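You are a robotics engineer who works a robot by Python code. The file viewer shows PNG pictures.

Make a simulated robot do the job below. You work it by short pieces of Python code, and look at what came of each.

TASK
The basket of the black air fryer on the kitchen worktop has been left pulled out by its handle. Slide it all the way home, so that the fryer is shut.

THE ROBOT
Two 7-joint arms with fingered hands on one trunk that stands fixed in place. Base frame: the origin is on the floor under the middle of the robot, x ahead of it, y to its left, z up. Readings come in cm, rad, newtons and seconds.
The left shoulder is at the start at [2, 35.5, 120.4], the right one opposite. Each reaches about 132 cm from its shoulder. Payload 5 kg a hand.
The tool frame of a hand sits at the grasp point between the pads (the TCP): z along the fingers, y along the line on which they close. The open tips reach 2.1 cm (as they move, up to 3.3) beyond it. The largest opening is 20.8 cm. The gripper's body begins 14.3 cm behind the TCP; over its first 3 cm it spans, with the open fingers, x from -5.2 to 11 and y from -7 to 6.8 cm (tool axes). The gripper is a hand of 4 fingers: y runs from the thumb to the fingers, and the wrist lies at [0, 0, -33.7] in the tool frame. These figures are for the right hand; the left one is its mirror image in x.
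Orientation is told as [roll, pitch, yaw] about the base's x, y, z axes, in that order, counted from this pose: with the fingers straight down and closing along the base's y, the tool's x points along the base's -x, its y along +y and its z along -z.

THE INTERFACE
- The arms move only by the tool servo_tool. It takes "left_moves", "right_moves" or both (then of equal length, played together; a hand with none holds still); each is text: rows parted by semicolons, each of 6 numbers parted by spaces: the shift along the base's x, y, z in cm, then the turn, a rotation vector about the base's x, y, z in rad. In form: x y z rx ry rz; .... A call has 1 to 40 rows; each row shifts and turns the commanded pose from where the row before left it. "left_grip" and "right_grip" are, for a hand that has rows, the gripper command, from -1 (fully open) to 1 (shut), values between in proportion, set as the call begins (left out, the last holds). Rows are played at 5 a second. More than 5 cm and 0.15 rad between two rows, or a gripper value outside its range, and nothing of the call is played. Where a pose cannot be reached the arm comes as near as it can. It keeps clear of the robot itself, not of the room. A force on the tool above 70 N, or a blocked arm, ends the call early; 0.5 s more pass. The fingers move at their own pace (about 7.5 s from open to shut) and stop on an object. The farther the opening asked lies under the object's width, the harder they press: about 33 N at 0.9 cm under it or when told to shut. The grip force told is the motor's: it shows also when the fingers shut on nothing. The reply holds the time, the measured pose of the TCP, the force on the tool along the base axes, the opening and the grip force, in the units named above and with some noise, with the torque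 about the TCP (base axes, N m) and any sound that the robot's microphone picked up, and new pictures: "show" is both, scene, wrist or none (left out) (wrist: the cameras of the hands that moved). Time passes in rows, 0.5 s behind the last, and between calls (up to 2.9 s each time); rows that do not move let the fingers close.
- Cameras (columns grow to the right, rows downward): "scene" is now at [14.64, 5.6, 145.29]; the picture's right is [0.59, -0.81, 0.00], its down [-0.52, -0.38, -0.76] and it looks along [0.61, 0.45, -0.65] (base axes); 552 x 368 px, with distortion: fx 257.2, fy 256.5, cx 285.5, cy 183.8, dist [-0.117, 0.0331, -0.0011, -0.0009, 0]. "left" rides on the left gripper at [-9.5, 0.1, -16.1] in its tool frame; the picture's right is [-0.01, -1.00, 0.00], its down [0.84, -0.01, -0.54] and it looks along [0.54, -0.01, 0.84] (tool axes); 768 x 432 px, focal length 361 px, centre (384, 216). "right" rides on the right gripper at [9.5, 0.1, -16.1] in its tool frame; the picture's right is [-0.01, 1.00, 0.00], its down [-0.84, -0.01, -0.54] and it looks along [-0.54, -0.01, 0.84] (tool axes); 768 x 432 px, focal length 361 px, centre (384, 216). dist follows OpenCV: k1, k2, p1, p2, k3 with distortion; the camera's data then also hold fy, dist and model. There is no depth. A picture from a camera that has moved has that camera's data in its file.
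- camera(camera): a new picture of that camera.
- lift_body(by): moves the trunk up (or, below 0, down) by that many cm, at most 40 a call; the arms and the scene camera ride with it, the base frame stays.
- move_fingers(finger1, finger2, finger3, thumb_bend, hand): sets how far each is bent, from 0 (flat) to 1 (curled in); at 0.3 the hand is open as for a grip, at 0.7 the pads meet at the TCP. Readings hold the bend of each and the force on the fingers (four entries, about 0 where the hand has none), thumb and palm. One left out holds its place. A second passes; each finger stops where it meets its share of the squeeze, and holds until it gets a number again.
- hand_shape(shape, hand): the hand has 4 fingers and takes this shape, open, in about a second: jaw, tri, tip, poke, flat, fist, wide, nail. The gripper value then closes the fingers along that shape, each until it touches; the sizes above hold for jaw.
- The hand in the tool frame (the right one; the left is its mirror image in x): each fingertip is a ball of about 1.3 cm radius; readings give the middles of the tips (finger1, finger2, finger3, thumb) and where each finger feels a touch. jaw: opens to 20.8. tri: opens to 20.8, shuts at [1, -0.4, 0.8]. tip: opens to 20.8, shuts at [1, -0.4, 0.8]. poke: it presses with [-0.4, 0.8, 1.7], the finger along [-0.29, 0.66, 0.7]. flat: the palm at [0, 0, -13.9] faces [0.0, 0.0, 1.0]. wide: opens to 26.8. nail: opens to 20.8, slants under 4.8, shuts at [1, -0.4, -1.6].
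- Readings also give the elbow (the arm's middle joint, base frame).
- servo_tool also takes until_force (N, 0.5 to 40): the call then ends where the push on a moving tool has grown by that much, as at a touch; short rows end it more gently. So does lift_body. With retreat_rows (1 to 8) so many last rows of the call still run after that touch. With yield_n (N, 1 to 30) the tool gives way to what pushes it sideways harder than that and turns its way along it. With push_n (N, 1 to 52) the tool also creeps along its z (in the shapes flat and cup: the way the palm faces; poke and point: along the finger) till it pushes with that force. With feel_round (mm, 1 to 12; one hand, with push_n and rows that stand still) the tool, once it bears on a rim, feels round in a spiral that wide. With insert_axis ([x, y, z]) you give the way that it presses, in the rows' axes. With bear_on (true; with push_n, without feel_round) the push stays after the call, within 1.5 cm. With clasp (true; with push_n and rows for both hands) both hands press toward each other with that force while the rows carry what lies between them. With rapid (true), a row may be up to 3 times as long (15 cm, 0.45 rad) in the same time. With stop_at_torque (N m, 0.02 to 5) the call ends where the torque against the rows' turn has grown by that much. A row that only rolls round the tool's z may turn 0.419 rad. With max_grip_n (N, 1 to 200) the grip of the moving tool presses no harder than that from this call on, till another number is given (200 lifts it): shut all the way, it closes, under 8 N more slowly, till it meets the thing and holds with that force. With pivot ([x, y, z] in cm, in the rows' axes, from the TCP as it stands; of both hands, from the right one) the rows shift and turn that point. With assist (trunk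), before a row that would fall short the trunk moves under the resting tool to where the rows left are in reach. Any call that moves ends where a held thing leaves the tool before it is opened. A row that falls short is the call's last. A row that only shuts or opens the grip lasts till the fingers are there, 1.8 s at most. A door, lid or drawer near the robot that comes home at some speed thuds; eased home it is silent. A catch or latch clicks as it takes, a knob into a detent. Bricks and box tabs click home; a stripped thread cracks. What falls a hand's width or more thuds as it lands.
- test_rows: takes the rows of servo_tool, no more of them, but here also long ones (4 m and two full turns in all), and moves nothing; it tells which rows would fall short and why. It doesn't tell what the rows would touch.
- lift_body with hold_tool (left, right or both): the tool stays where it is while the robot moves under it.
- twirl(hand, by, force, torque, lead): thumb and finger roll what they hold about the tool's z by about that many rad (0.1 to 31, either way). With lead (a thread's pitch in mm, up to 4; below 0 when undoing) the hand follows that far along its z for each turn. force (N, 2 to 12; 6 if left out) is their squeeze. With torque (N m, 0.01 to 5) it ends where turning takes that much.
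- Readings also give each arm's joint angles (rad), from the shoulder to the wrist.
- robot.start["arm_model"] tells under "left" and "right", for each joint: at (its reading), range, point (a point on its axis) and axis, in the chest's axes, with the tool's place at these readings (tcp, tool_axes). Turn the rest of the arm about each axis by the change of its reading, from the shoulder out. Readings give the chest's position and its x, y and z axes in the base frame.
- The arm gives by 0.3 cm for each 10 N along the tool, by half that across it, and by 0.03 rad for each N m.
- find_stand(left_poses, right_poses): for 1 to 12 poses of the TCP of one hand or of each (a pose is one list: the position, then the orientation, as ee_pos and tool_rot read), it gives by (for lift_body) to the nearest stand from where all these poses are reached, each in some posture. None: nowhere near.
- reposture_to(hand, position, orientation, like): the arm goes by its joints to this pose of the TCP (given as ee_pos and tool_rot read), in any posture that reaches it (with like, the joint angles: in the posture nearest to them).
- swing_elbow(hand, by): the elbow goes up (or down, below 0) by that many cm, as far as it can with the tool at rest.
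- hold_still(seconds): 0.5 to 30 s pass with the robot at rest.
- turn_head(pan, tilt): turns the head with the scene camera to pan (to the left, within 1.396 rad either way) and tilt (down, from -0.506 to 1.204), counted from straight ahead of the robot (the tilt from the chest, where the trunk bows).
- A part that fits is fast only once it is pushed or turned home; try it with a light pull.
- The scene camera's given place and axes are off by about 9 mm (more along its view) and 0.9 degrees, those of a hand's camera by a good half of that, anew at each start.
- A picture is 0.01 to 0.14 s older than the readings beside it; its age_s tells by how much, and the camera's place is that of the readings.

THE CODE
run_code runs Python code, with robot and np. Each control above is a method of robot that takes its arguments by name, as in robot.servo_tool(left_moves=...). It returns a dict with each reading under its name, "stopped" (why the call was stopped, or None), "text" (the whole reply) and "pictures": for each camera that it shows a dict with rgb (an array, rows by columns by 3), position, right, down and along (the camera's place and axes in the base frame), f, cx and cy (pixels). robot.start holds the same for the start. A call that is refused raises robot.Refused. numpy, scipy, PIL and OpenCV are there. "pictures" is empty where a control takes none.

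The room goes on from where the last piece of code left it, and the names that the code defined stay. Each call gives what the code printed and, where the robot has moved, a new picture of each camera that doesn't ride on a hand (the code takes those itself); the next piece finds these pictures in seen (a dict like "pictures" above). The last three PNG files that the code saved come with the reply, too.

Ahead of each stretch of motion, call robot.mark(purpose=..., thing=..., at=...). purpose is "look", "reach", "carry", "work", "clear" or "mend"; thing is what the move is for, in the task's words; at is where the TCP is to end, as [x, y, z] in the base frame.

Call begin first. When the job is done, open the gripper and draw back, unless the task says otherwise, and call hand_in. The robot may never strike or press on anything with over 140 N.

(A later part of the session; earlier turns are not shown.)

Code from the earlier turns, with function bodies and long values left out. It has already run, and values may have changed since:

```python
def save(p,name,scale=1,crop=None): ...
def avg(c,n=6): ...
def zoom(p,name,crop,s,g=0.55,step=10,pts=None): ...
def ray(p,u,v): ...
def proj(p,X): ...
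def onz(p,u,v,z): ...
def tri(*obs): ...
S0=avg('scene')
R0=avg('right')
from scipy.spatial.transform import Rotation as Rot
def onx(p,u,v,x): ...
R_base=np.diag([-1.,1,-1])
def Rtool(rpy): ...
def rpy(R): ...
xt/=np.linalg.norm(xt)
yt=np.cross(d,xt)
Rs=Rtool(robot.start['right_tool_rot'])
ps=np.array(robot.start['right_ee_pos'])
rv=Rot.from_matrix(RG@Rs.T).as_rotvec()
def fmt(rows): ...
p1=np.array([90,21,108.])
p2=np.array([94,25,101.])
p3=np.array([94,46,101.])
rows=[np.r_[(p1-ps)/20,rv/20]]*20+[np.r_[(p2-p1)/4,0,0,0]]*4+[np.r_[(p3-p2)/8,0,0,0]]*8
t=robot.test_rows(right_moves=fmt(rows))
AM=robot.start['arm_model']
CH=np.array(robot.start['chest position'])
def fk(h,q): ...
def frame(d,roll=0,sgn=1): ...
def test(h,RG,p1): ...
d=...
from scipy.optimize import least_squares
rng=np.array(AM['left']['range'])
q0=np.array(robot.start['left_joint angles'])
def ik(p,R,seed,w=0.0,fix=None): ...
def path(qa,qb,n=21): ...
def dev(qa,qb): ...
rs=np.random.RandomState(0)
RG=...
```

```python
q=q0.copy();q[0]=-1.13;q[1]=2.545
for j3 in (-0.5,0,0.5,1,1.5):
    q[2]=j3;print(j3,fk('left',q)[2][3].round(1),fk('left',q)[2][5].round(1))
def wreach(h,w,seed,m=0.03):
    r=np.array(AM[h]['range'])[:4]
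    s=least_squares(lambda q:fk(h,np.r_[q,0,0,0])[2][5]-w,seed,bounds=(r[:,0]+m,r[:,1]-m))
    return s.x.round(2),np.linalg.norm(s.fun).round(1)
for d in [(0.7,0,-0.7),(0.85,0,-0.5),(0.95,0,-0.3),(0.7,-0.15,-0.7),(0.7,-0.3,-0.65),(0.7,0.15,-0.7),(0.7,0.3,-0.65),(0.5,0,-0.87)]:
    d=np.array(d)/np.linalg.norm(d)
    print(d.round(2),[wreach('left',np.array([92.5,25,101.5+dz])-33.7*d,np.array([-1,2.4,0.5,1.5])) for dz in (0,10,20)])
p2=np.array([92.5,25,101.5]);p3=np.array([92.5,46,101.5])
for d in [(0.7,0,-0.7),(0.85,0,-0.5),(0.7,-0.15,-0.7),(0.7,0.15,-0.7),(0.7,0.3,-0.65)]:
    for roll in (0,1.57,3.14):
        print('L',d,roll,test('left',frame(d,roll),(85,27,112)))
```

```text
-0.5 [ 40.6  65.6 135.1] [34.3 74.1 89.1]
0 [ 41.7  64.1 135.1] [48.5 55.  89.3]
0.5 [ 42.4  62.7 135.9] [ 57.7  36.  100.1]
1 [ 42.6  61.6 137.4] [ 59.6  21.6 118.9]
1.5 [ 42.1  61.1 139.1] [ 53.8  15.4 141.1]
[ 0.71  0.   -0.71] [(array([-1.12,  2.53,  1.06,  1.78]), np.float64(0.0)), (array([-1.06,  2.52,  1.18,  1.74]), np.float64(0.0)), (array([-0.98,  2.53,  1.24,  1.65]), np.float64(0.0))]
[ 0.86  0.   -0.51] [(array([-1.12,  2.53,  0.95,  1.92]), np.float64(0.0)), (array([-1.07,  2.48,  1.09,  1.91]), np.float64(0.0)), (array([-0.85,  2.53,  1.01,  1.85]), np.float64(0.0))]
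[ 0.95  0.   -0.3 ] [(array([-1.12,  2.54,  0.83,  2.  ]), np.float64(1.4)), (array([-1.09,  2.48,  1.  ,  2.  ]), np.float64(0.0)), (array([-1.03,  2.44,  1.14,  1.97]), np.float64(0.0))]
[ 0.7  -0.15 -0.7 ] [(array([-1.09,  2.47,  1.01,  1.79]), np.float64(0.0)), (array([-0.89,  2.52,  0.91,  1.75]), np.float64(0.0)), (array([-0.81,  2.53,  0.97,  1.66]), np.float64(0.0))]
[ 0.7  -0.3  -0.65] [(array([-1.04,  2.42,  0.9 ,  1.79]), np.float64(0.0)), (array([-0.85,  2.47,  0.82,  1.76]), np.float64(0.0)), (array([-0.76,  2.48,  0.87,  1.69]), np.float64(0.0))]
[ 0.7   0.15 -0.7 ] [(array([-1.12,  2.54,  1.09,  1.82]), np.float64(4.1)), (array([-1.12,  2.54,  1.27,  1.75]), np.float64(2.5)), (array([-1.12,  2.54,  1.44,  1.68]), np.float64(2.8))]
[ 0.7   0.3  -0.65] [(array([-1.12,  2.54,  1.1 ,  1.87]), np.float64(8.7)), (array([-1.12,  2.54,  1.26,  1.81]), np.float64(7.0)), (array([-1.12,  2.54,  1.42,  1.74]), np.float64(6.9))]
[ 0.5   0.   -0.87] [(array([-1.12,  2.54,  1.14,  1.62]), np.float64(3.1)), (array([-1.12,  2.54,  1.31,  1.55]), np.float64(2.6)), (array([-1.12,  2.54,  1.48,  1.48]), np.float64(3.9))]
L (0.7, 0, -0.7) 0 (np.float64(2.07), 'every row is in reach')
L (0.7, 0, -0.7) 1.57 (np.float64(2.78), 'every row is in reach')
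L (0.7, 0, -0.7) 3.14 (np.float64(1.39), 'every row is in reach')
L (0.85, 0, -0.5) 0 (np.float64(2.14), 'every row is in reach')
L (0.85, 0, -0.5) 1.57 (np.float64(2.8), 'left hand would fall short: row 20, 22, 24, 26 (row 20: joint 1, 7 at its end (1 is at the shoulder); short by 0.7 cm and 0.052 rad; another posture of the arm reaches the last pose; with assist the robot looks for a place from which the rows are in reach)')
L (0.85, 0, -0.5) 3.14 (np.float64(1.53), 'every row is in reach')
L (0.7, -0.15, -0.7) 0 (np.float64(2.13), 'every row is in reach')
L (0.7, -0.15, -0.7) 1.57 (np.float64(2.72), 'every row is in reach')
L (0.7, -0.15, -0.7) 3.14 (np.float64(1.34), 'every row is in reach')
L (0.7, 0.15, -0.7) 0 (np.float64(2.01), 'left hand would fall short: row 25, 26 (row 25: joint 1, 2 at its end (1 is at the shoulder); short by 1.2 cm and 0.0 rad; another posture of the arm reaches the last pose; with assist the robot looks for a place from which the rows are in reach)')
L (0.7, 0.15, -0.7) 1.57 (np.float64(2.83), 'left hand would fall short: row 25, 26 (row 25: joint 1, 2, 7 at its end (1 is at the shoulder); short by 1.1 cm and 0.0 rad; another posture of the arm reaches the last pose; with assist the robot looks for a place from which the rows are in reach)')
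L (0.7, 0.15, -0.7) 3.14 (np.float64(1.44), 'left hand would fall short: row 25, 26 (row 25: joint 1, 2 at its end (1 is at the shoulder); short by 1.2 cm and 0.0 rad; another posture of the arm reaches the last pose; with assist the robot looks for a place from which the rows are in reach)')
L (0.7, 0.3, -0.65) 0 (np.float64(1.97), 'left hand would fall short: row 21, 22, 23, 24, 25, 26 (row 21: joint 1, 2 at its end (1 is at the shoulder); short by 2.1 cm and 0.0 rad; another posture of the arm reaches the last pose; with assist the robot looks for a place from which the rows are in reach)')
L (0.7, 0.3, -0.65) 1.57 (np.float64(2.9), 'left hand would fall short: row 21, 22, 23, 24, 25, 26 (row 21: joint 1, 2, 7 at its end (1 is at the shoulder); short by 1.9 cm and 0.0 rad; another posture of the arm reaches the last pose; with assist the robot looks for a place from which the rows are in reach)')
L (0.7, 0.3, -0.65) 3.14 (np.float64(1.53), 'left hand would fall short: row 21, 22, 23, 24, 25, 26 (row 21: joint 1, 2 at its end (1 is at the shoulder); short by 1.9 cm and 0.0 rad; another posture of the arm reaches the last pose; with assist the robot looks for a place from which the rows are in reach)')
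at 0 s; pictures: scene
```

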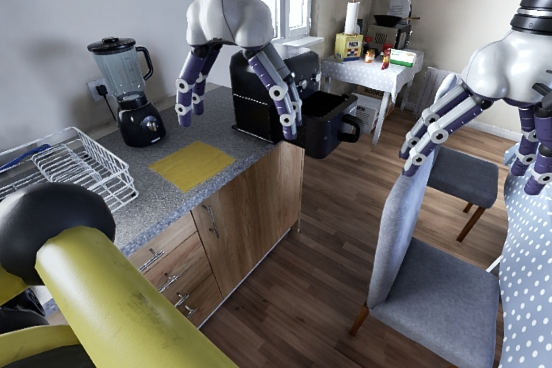

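```python
RG=frame((0.7,0.07,-0.7),0)
Rs=Rtool(robot.start['left_tool_rot']);ps=np.array(robot.start['left_ee_pos'])
rv=Rot.from_matrix(RG@Rs.T).as_rotvec()
def ease(n):
    t=np.linspace(0,1,n+1);return 0.6*(3*t**2-2*t**3)+0.4*t
p1=np.array([83.5,25,110.5])
s=np.diff(ease(22))
rows=[np.r_[(p1-ps)*k,rv*k] for k in s]
p2=np.array([93,24,101.]);p3=np.array([93,46,101.])
t=robot.test_rows(left_moves=fmt(rows+[np.r_[(p2-p1)/6,0,0,0]]*6+[np.r_[(p3-p2)/8,0,0,0]]*8));print(t['text'])
if 'every row' in t['text']:
    robot.mark(purpose='reach',thing='handle of the air fryer basket',at=p2.tolist())
    r=robot.servo_tool(left_moves=fmt(rows),left_grip=0.15,show='both');print(r['text'])
    L1=avg('left',3);S1=avg('scene',3)
    zoom(L1,'l.png',(0,0,768,432),2,0.65,20)
    zoom(S1,'s.png',(220,40,400,190),6)
```

```text
left hand would fall short: row 28 (row 28: joint 1, 2 at its end (1 is at the shoulder); short by 1.3 cm and 0.0 rad; another posture of the arm reaches the last pose; with assist the robot looks for a place from which the rows are in reach)
left fingertips at the last pose, as now bent (base frame): [[101.9, 43.1, 108.7], [101.6, 48.9, 109.0], [85.1, 48.9, 92.4], [85.4, 43.1, 92.2]]
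at 0 s; pictures: scene
```

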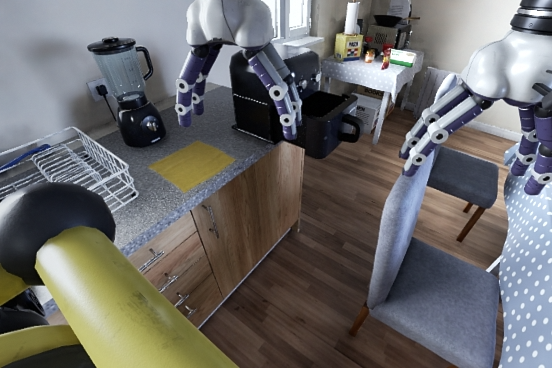

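```python
RG=frame((0.72,0.0,-0.69),0)
rv=Rot.from_matrix(RG@Rs.T).as_rotvec()
rows=[np.r_[(p1-ps)*k,rv*k] for k in s]
t=robot.test_rows(left_moves=fmt(rows+[np.r_[(p2-p1)/6,0,0,0]]*6+[np.r_[(p3-p2)/8,0,0,0]]*8));print(t['text'])
if 'every row' in t['text']:
    robot.mark(purpose='reach',thing='handle of the air fryer basket',at=p2.tolist())
    r=robot.servo_tool(left_moves=fmt(rows),left_grip=0.15,show='both');print(r['text'])
    L1=avg('left',3);S1=avg('scene',3)
    zoom(L1,'l.png',(0,0,768,432),2,0.65,20)
    zoom(S1,'s.png',(220,40,400,190),6)
```

```text
every row is in reach
left fingertips at the last pose, as now bent (base frame): [[101.6, 43.1, 109.0], [101.6, 48.9, 109.0], [85.4, 48.8, 92.1], [85.4, 43.0, 92.1]]
time_s: 4.8
left_ee_pos: [83.37, 24.84, 110.55]
left_tool_rot: [0.806, 0.006, -1.569]
left_wrist_force: [-0.8, -0.3, -0.4]
left_torque: [0.05, 0.04, 0.03]
left_gripper_width: 8.79
left_grip_force: 0.0
left_shape: jaw
left_bend: [0.53, 0.53, 0.53, 0.53]
left_finger forces: [0.0, 0.0, 0.0, 0.1, 0.0, 0.0]
left_fingertips: [[-2.91, 5.58, 0.8], [2.9, 5.6, 0.84], [2.93, -5.68, 0.85], [-2.8, -5.72, 0.78]]
left_joint angles: [-0.831, 2.512, 0.941, 1.99, -1.937, 1.0, -1.656]
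left_elbow: [35.03, 62.95, 147.65]
right_ee_pos: [67.44, -0.0, 115.58]
right_tool_rot: [0.002, 0.0, 0.398]
right_wrist_force: [0.2, -0.2, -1.7]
right_torque: [0.06, -0.03, 0.01]
right_gripper_width: 20.77
right_grip_force: 0.0
right_shape: jaw
right_bend: [0.3, 0.3, 0.3, 0.3]
right_finger forces: [0.0, 0.0, 0.0, 0.0, 0.0, 0.0]
right_fingertips: [[2.9, 11.54, 0.88], [-2.87, 11.64, 0.82], [-2.87, -11.56, 0.89], [2.91, -11.71, 0.82]]
right_joint angles: [1.871, 0.195, -1.401, 1.395, -1.311, 1.838, 2.433]
right_elbow: [50.23, -41.66, 136.0]
left joints allow a turn about the tool's z of: [1.396, -4.712]
trunk travel left (down, up): [-58.2, 3.9]
chest position: [0.0, -0.04, 120.43]
chest axes: [[1.0, 0.0, -0.0006], [0.0, 1.0, 0.0002], [0.0006, -0.0002, 1.0]]
head pan, tilt: [0.634, 0.703]
at 5 s; pictures: scene, l.png, s.png
```

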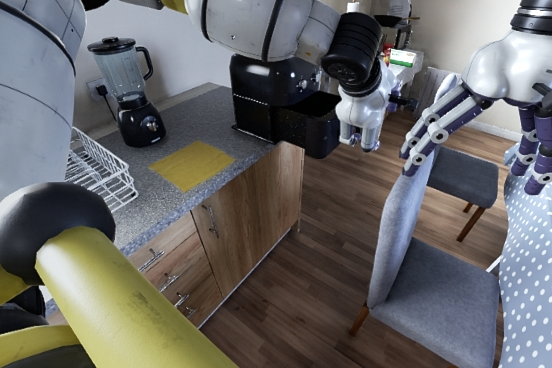

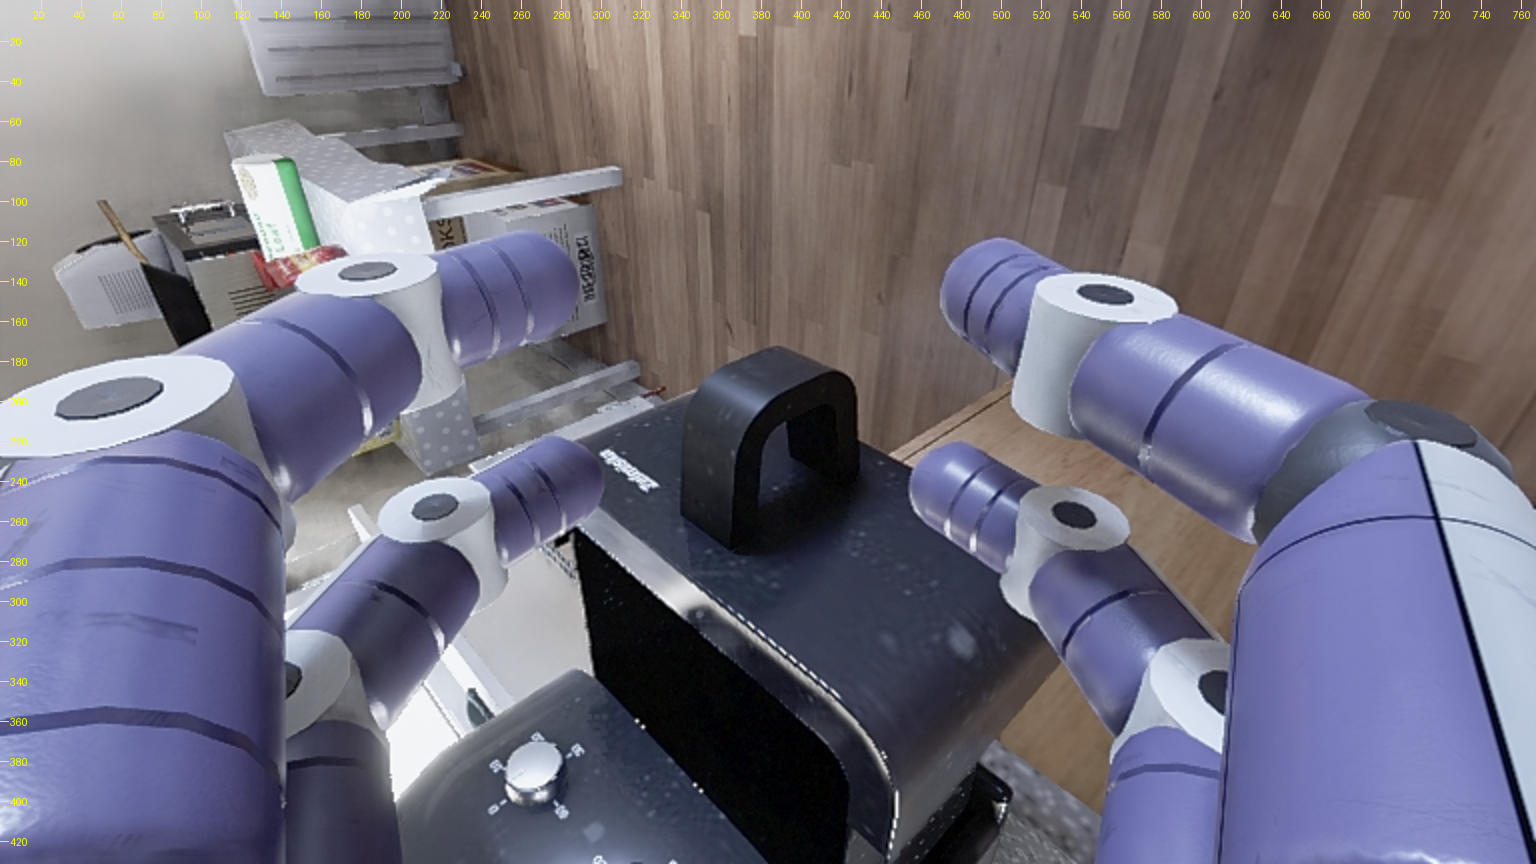

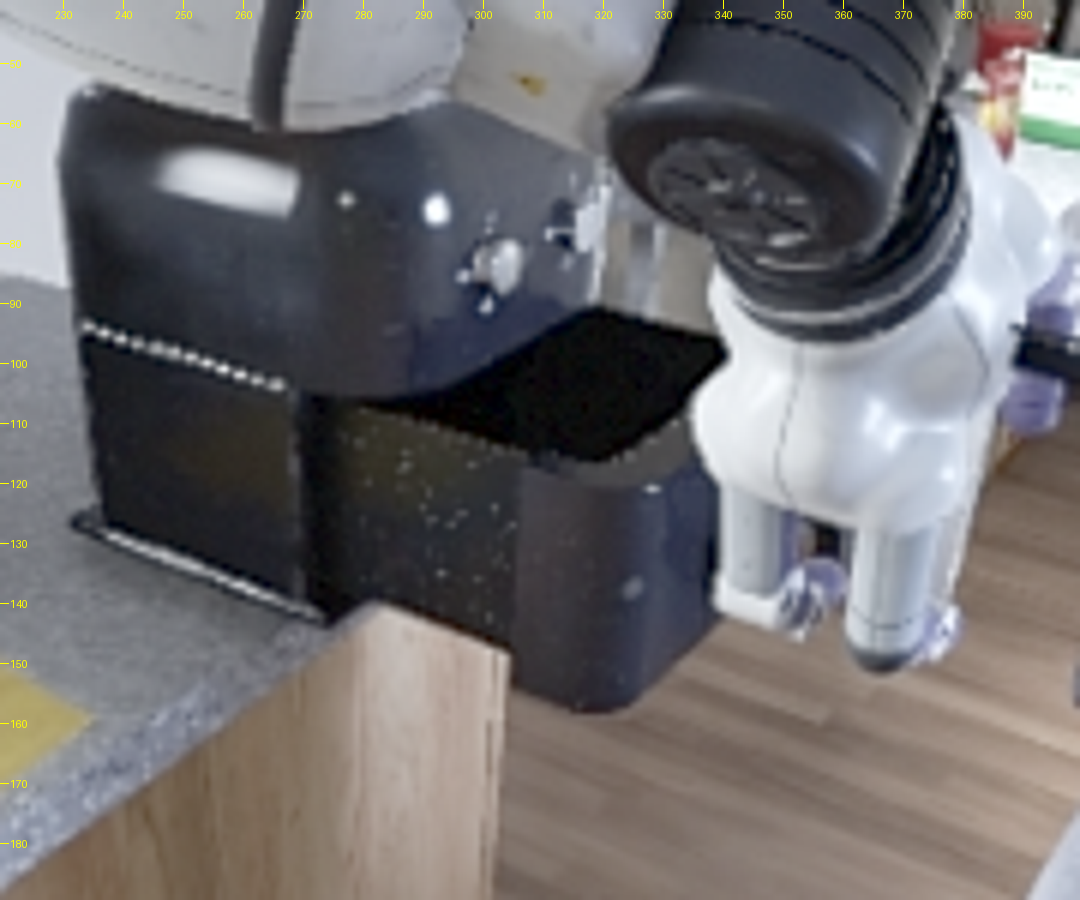

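```python
zoom(L1,'l.png',(320,160,450,290),7,0.5)
print('bottom outer near',tri((S0,357,140),(R0,529,341.5),(L1,424,187)),tri((S0,357,140),(L1,424,187)),tri((R0,529,341.5),(L1,424,187)))
print('top curve near',tri((S0,356,124),(R0,548,385),(L1,373,215)))
print('top root near',tri((S0,342,116),(L1,365,275)))
print('top root far',tri((S0,347,113.5),(L1,340,255)))
print('bottom root',tri((S0,339,139),(R0,560,343),(L1,429,237)))
print('bottom outer far',tri((R0,514,361),(L1,389,172)))
print('knob far',tri((S0,318,77),(L1,266,382)))
for x in (89,90,91):
    print(x,'L',[onx(L1,u,v,x).round(1)[1:].tolist() for u,v in [(365,275),(367,228),(374,212),(390,197),(416,185),(427,194),(429,237)]])
for z in (107,108):
    print(z,[onz(L1,u,v,z).round(1) for u,v in [(300,257),(360,301),(415,345),(298,340),(340,385),(382,431)]])
    print(z,[onz(S1,u,v,z).round(1) for u,v in [(269,105),(306,118),(293,104),(330,120)]])
```

```text
bottom outer near (array([ 89.2,  30.1, 100.3]), [0.91, 0.78, 0.14]) (array([ 88.7,  30. , 101.1]), [0.5, 0.5]) (array([90.9, 31.6, 97.8]), [0.15, 0.15])
top curve near (array([ 91. ,  32.1, 104.8]), [0.98, 0.55, 0.46])
top root near (array([ 90.5,  37.5, 106.6]), [0.69, 0.69])
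top root far (array([ 94.3,  37.4, 106.3]), [0.53, 0.53])
bottom root (array([90.1, 37. , 97.8]), [0.89, 0.75, 0.15])
bottom outer far (array([94.1, 30.7, 99.2]), [0.22, 0.22])
knob far (array([ 97.8,  52.3, 115.1]), [0.66, 0.66])
89 L [[35.6, 107.2], [31.0, 106.9], [29.9, 106.1], [29.2, 104.4], [29.3, 101.4], [30.7, 99.9], [35.8, 99.0]]
90 L [[36.8, 106.3], [31.9, 106.0], [30.8, 105.2], [30.1, 103.4], [30.1, 100.2], [31.6, 98.6], [37.0, 97.6]]
91 L [[38.0, 105.5], [32.9, 105.1], [31.6, 104.3], [30.9, 102.4], [30.9, 99.1], [32.5, 97.3], [38.2, 96.3]]
107 [array([ 99.9,  40.3, 107. ]), array([ 90. ,  39.5, 107. ]), array([ 83.3,  39.3, 107. ]), array([104.1,  57.9, 107. ]), array([ 94.5,  57.6, 107. ]), array([ 86.9,  57.6, 107. ])]
107 [array([ 83.4,  63.6, 107. ]), array([ 82.4,  46.9, 107. ]), array([ 89.3,  57. , 107. ]), array([ 85.9,  39.7, 107. ])]
108 [array([ 98. ,  38.6, 108. ]), array([ 88.7,  37.8, 108. ]), array([ 82.5,  37.7, 108. ]), array([101.9,  55. , 108. ]), array([ 92.9,  54.8, 108. ]), array([ 85.8,  54.7, 108. ])]
108 [array([ 81.6,  62.1, 108. ]), array([ 80.6,  45.8, 108. ]), array([ 87.4,  55.7, 108. ]), array([ 84.1,  38.8, 108. ])]
at 5 s; pictures: l.png
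```

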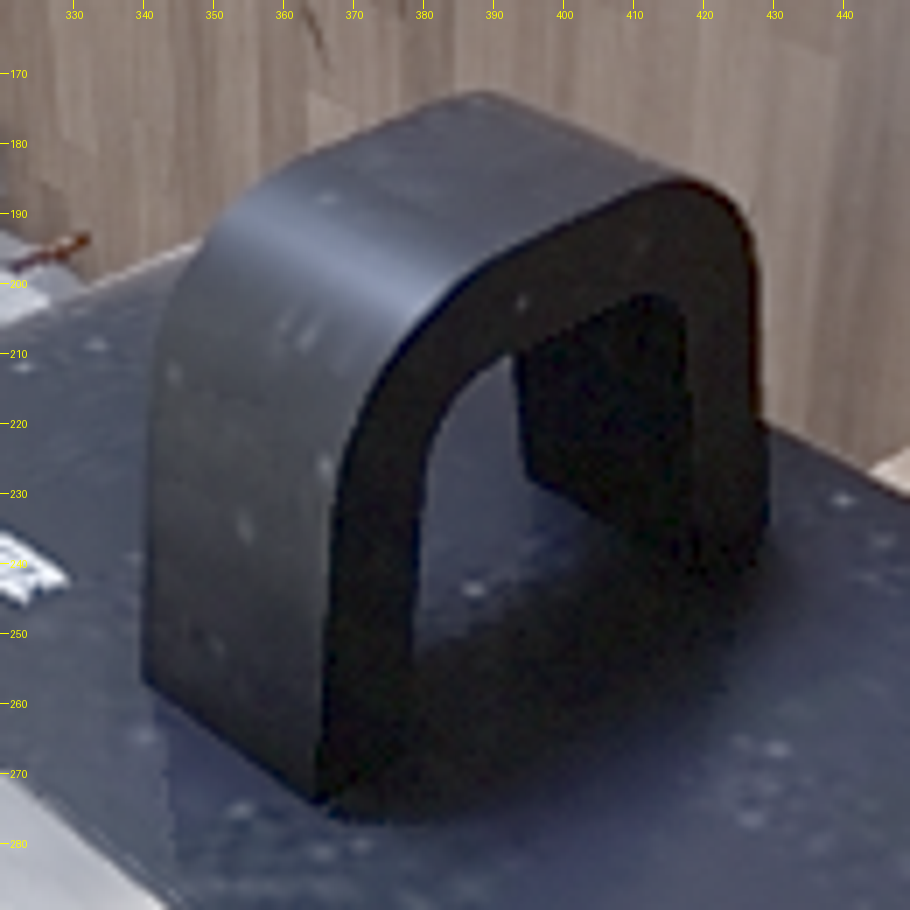

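```python
p2=np.array([92.2,24.7,101.6])
robot.mark(purpose='reach',thing='handle of the air fryer basket',at=p2.tolist())
rows=[np.r_[(p2-p1)*k,0,0,0] for k in np.diff(ease(14))]
r=robot.servo_tool(left_moves=fmt(rows),left_grip=1,show='none')
def brief(r): print('\n'.join(l for l in r['text'].split('\n') if not l.startswith(('right','chest','trunk','head'))),'\nstopped:',r['stopped'])
brief(r)
L2=avg('left',2)
zoom(L2,'l.png',(0,0,768,432),2,0.65,20,pts=[proj(L2,X) for X in [(90.4,30.4,99.7),(94.4,30.4,99.7),(90.4,30.4,103),(94.4,30.4,103),(90.4,37.3,106),(90.4,37.4,97.1)]])
```

```text
time_s: 8.1
left_ee_pos: [92.11, 24.61, 101.71]
left_tool_rot: [0.805, -0.001, -1.57]
left_wrist_force: [-0.2, 0.1, -0.6]
left_torque: [0.02, -0.02, -0.03]
left_gripper_width: 0.0
left_grip_force: 2.8
left_shape: jaw
left_bend: [0.71, 0.7, 0.7, 0.7]
left_finger forces: [0.1, 0.0, 0.0, 0.2, 0.0, 0.0]
left_fingertips: [[-2.87, 0.86, 0.81], [2.98, 1.0, 0.86], [2.93, -1.1, 0.85], [-2.95, -1.22, 0.8]]
left_joint angles: [-1.066, 2.56, 0.986, 1.798, -2.075, 0.942, -1.679]
left_elbow: [41.76, 61.05, 140.13]
left joints allow a turn about the tool's z of: [1.222, -4.712] 
stopped: None
at 8 s; pictures: scene, l.png
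```

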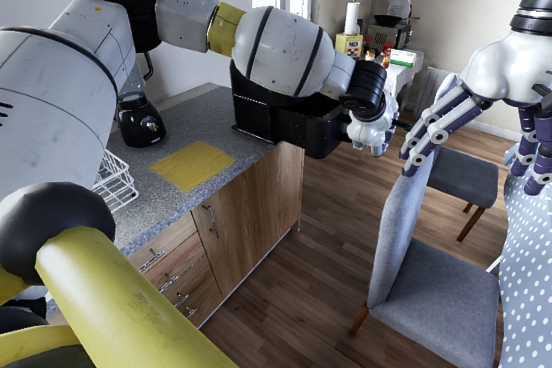

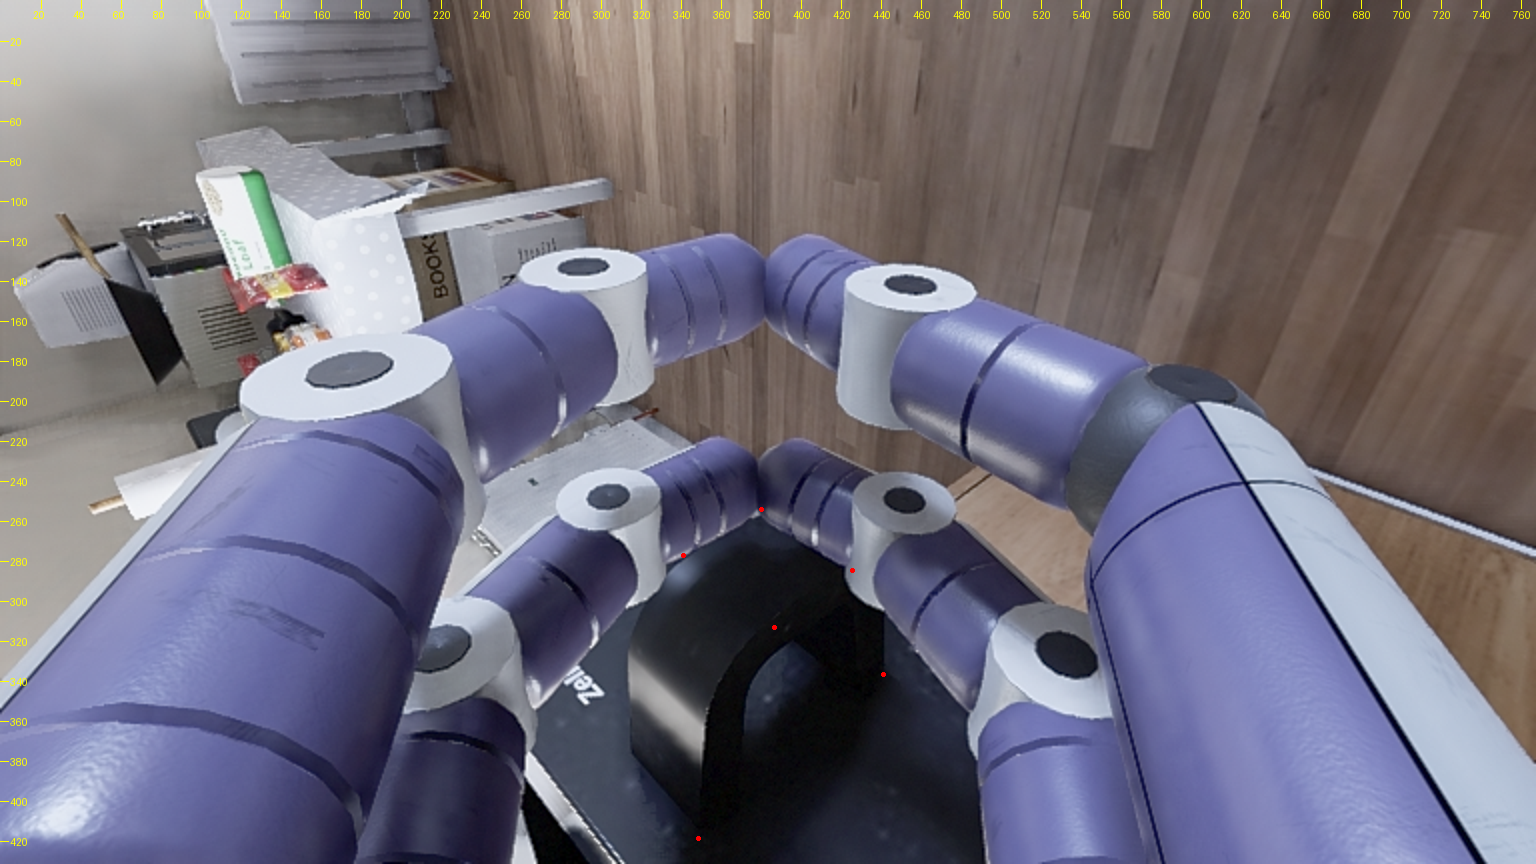

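```python
robot.mark(purpose='work',thing='basket of the air fryer, slid home by its handle',at=[92.2,43.3,101.6])
rows=[[0,0.5,0,0,0,0]]*30
r=robot.servo_tool(left_moves=fmt(rows),until_force=14,show='none');brief(r)
L3=avg('left',2);S3=avg('scene',3)
zoom(L3,'l.png',(0,0,768,432),2,0.65,20)
zoom(S3,'s.png',(220,40,400,190),6)
```

```text
time_s: 14.5
left_ee_pos: [92.15, 39.64, 101.8]
left_tool_rot: [0.806, -0.002, -1.57]
left_wrist_force: [1.1, -0.7, -0.9]
left_torque: [-0.08, 0.02, -0.06]
left_gripper_width: 0.0
left_grip_force: 2.8
left_shape: jaw
left_bend: [0.71, 0.7, 0.7, 0.69]
left_finger forces: [0.0, 0.1, 0.0, 0.0, 0.0, 0.0]
left_fingertips: [[-2.88, 1.02, 0.83], [2.89, 1.14, 0.78], [2.96, -1.17, 0.79], [-2.92, -1.27, 0.77]]
left_joint angles: [-0.965, 2.353, 0.84, 1.82, -2.044, 0.792, -1.857]
left_elbow: [34.64, 69.65, 139.7]
left joints allow a turn about the tool's z of: [1.222, -4.887] 
stopped: None
at 14 s; pictures: scene, l.png, s.png
```

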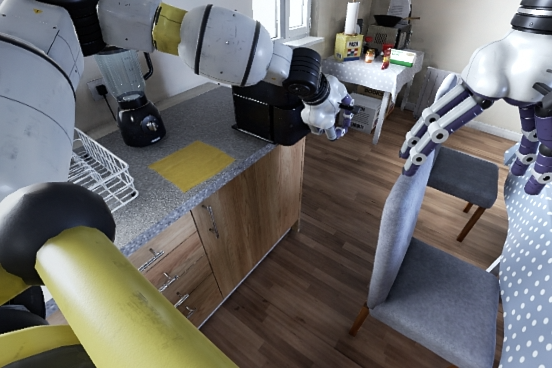

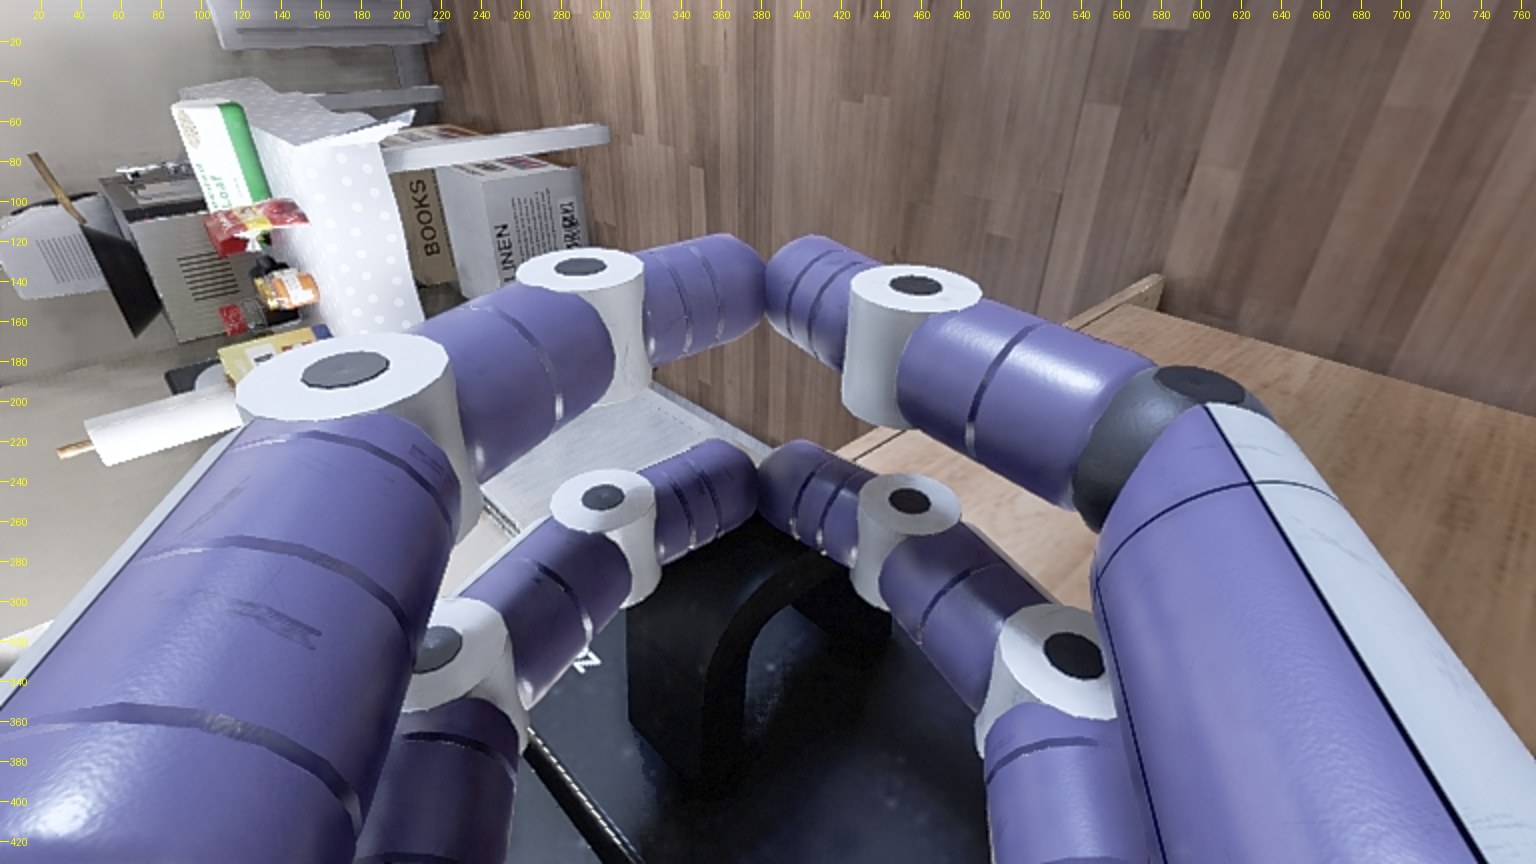

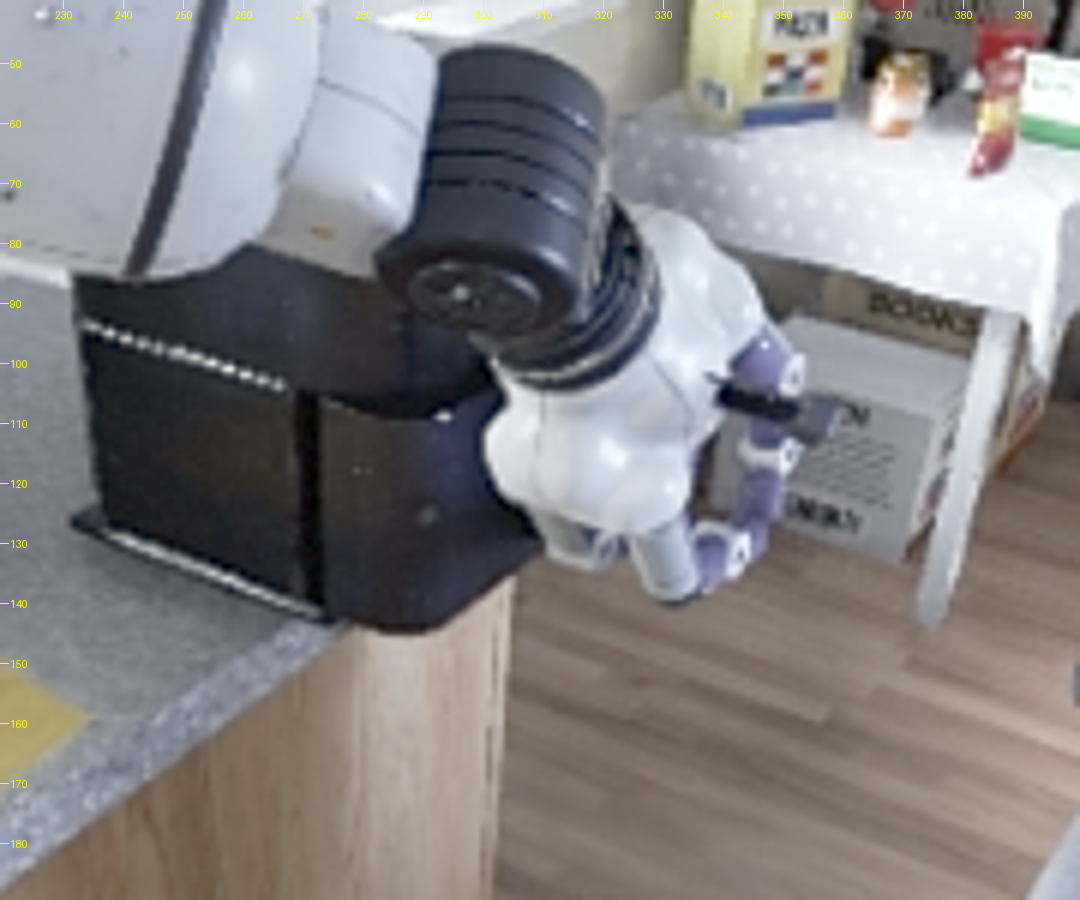

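```python
rows=[[0,0.2,0,0,0,0]]*20
r=robot.servo_tool(left_moves=fmt(rows),until_force=10,show='none');brief(r)
L4=avg('left',2);S4=avg('scene',4)
zoom(L4,'l.png',(0,0,768,432),2,0.65,20)
zoom(S4,'s.png',(220,70,330,160),10)
```

```text
time_s: 17.8
left_ee_pos: [92.1, 41.48, 101.77]
left_tool_rot: [0.806, -0.003, -1.577]
left_wrist_force: [1.6, -3.7, -1.1]
left_torque: [0.0, -0.01, -0.01]
left_gripper_width: 0.0
left_grip_force: 3.1
left_shape: jaw
left_bend: [0.71, 0.7, 0.7, 0.69]
left_finger forces: [0.0, 0.0, 0.0, 0.1, 0.0, 0.0]
left_fingertips: [[-2.88, 1.02, 0.83], [2.89, 1.14, 0.78], [2.95, -1.15, 0.79], [-2.92, -1.27, 0.77]]
left_joint angles: [-0.951, 2.328, 0.819, 1.817, -2.03, 0.768, -1.892]
left_elbow: [33.62, 70.65, 139.98]
left joints allow a turn about the tool's z of: [1.222, -4.887]
heard: click
stopped in row 14 (left hand): the force on the tool changed by as much as was asked; the commanded pose now lies on the row's line, as far along as the tool got 
stopped: stopped in row 14 (left hand): the force on the tool changed by as much as was asked; the commanded pose now lies on the row's line, as far along as the tool got
at 18 s; pictures: scene, l.png, s.png
```

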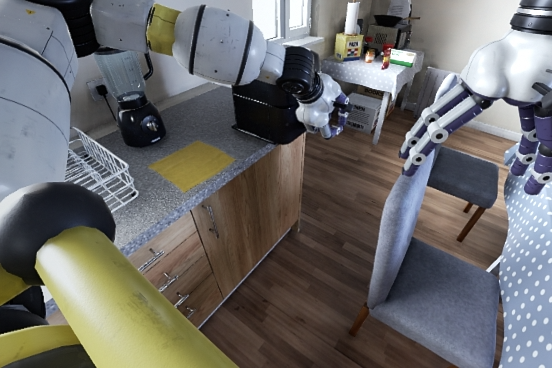

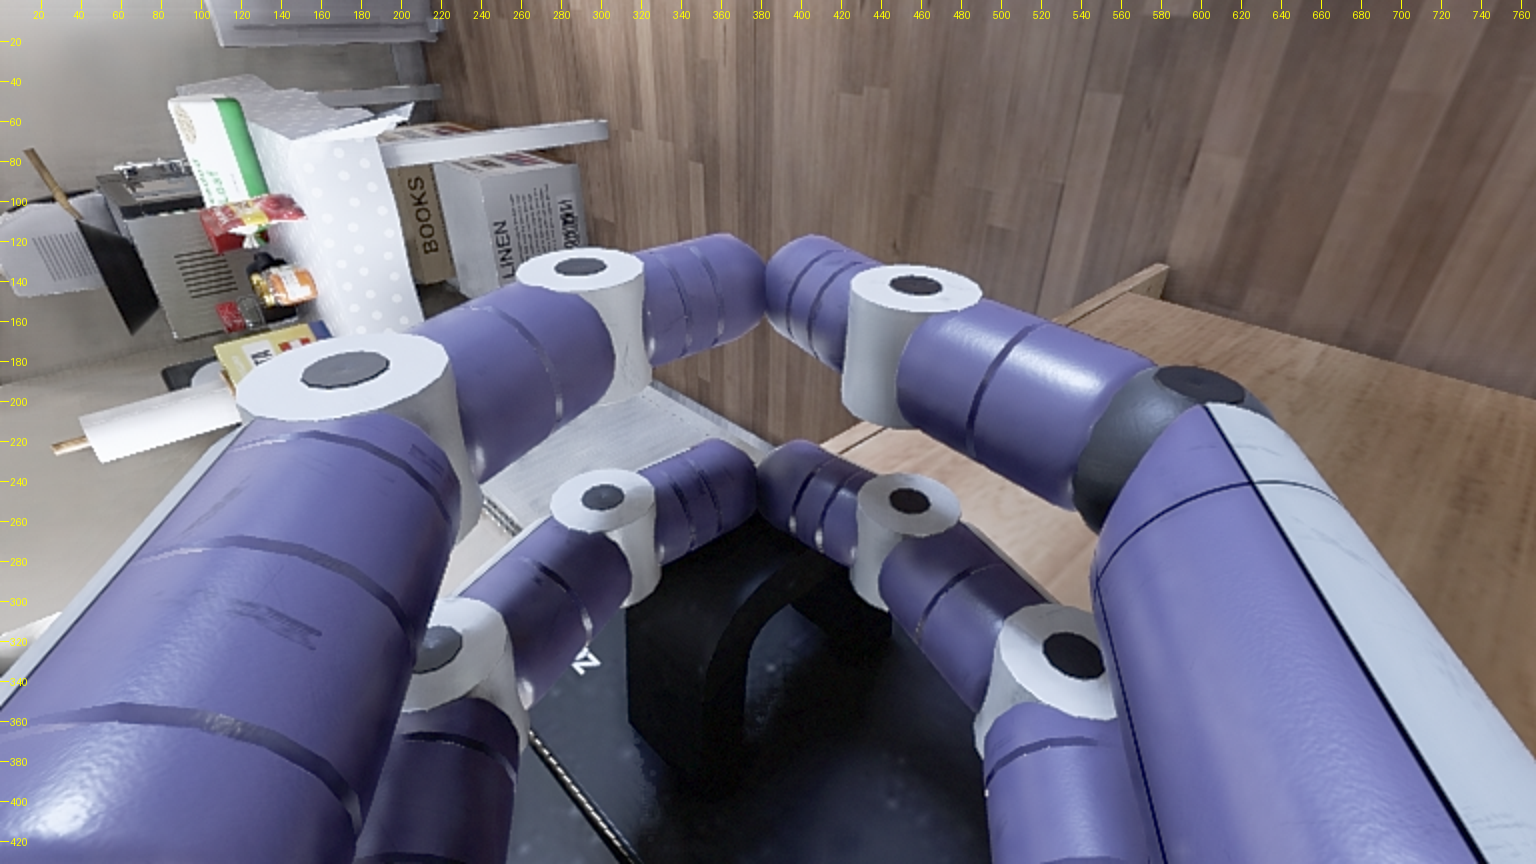

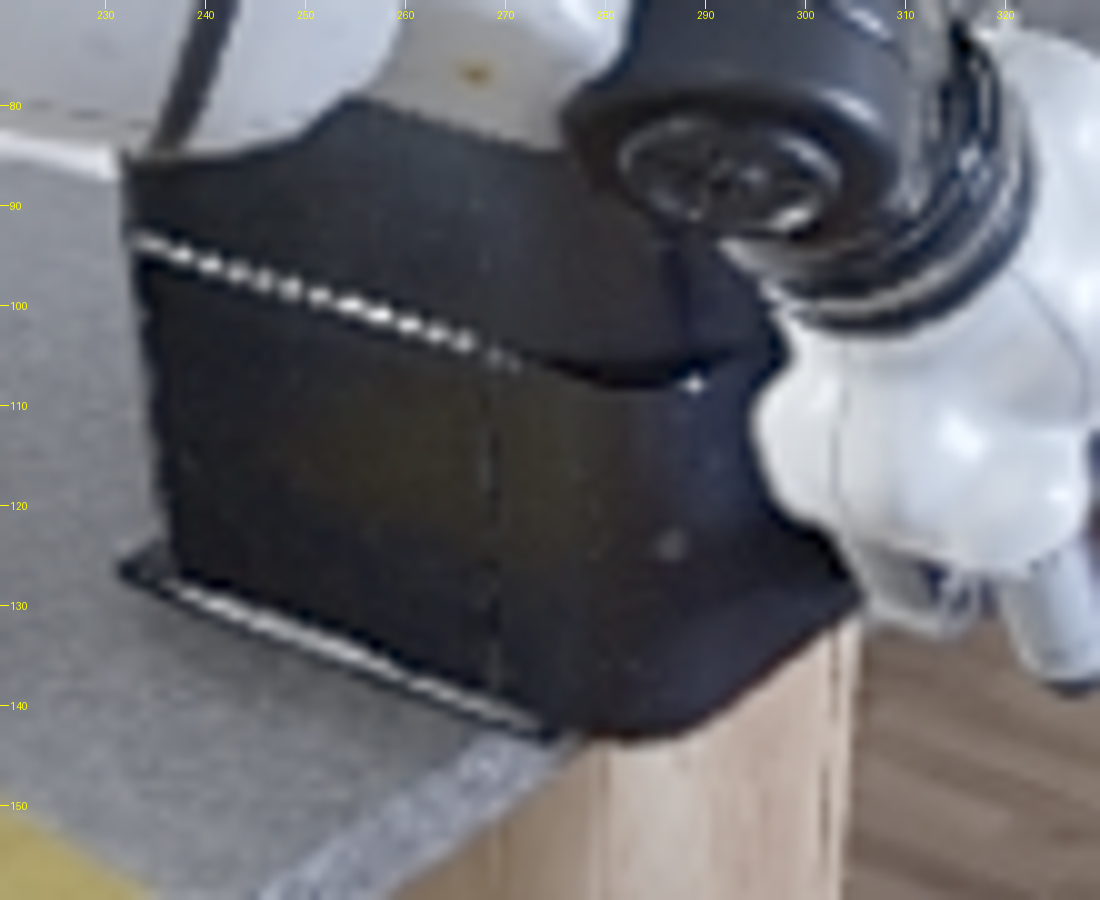

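```python
pa=np.array(r['left_ee_pos']);pe=np.array([84,29,110.])
pc=pa+np.array([0,-9,0])
e=ease(20)[:,None];P=(1-e)**2*pa+2*e*(1-e)*pc+e**2*pe
rows=[np.r_[v,0,0,0] for v in np.diff(P,axis=0)]
t=robot.test_rows(left_moves=fmt(rows));print(t['text'])
if 'every row' in t['text']:
    robot.mark(purpose='clear',thing='handle of the air fryer basket',at=pe.tolist())
    r=robot.servo_tool(left_moves=fmt(rows),left_grip=-1,show='none');brief(r)
    L5=avg('left',2);S5=avg('scene',4)
    zoom(L5,'l.png',(0,0,768,432),2,0.65,20)
    zoom(S5,'s.png',(220,70,330,160),10)
```

```text
every row is in reach
left fingertips at the last pose, as now bent (base frame): [[85.4, 26.2, 110.1], [85.4, 32.0, 110.2], [83.9, 32.0, 108.6], [83.8, 26.2, 108.5]]
time_s: 22.3
left_ee_pos: [84.16, 29.09, 110.0]
left_tool_rot: [0.806, -0.001, -1.576]
left_wrist_force: [0.6, -0.1, 0.0]
left_torque: [0.02, -0.01, -0.01]
left_gripper_width: 20.8
left_grip_force: 0.1
left_shape: jaw
left_bend: [0.3, 0.3, 0.3, 0.3]
left_finger forces: [0.0, 0.1, 0.0, 0.1, 0.0, 0.1]
left_fingertips: [[-2.88, 11.65, 0.89], [2.87, 11.68, 0.89], [2.94, -11.61, 0.76], [-2.91, -11.7, 0.87]]
left_joint angles: [-0.827, 2.435, 0.911, 1.997, -1.957, 0.963, -1.714]
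left_elbow: [33.65, 66.34, 146.4]
left joints allow a turn about the tool's z of: [1.396, -4.712] 
stopped: None
at 22 s; pictures: scene, l.png, s.png
```

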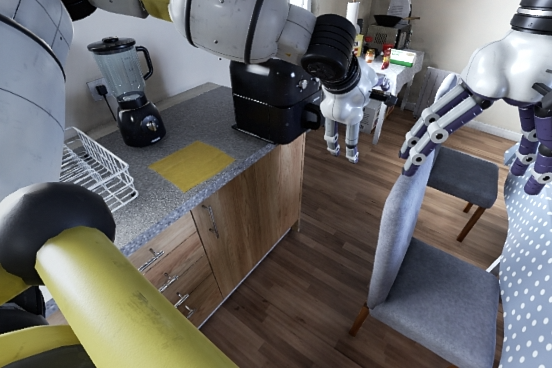

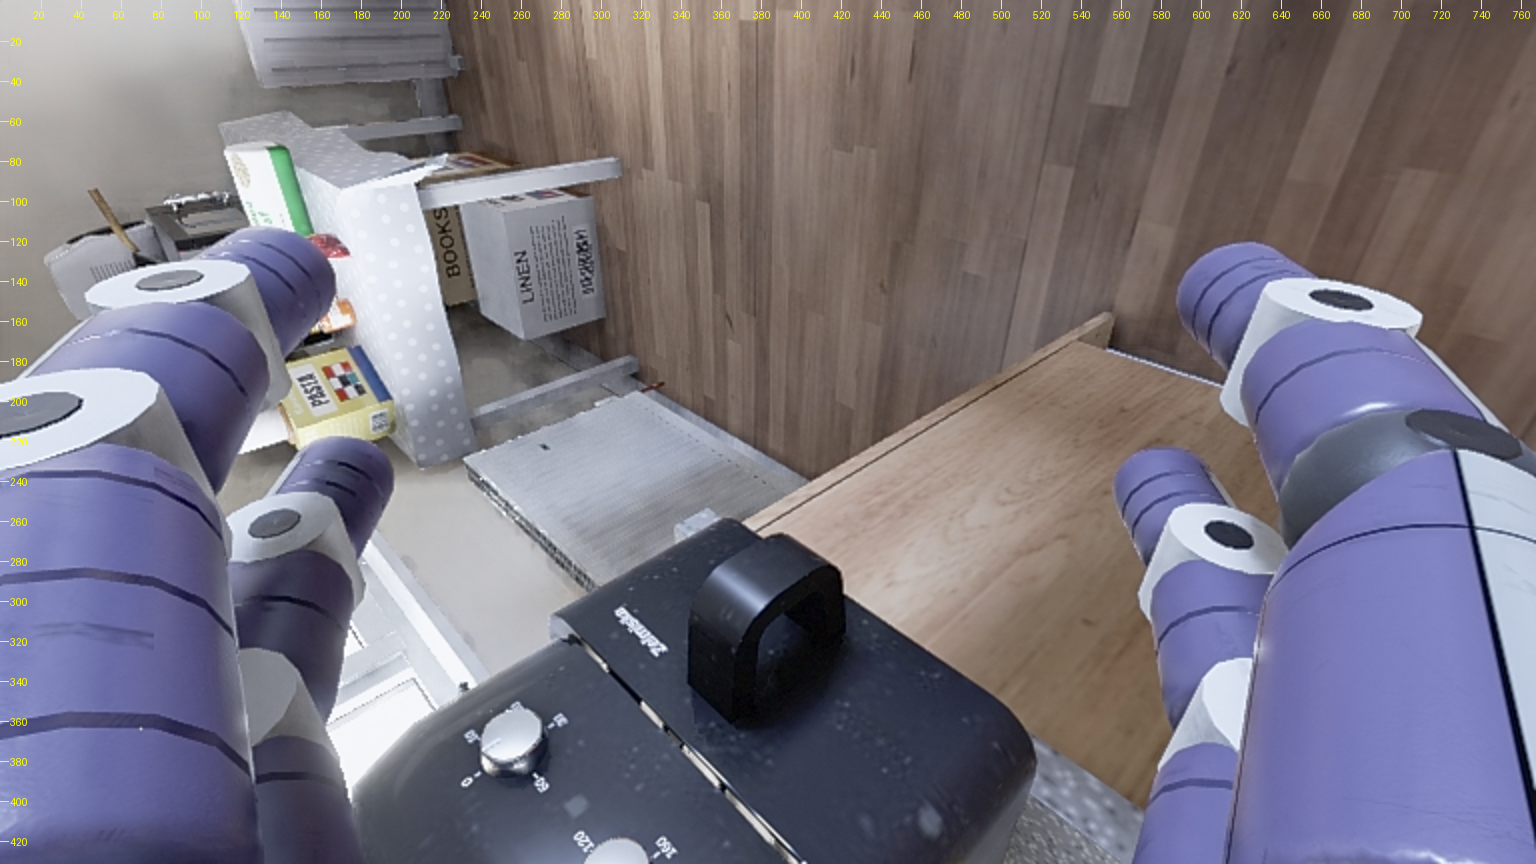

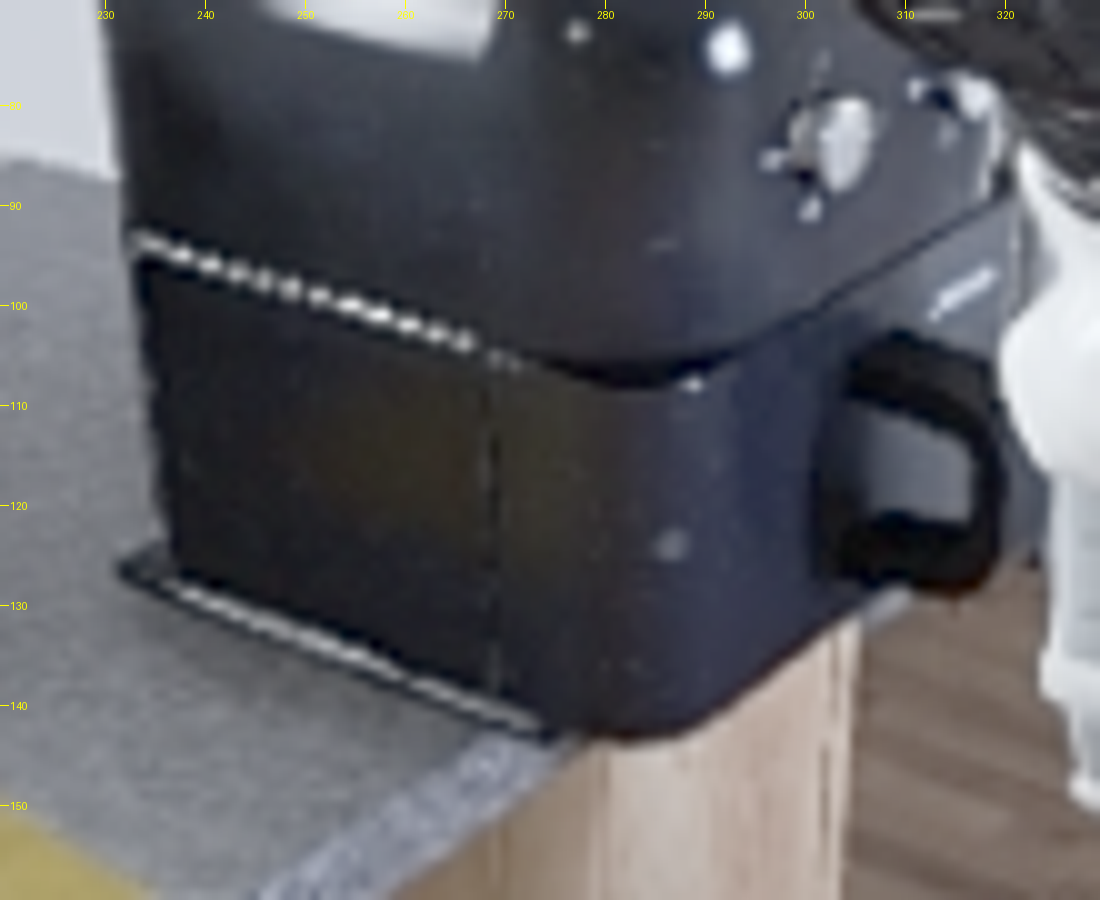

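Request:
hand_in()

```text
Handed in.
```

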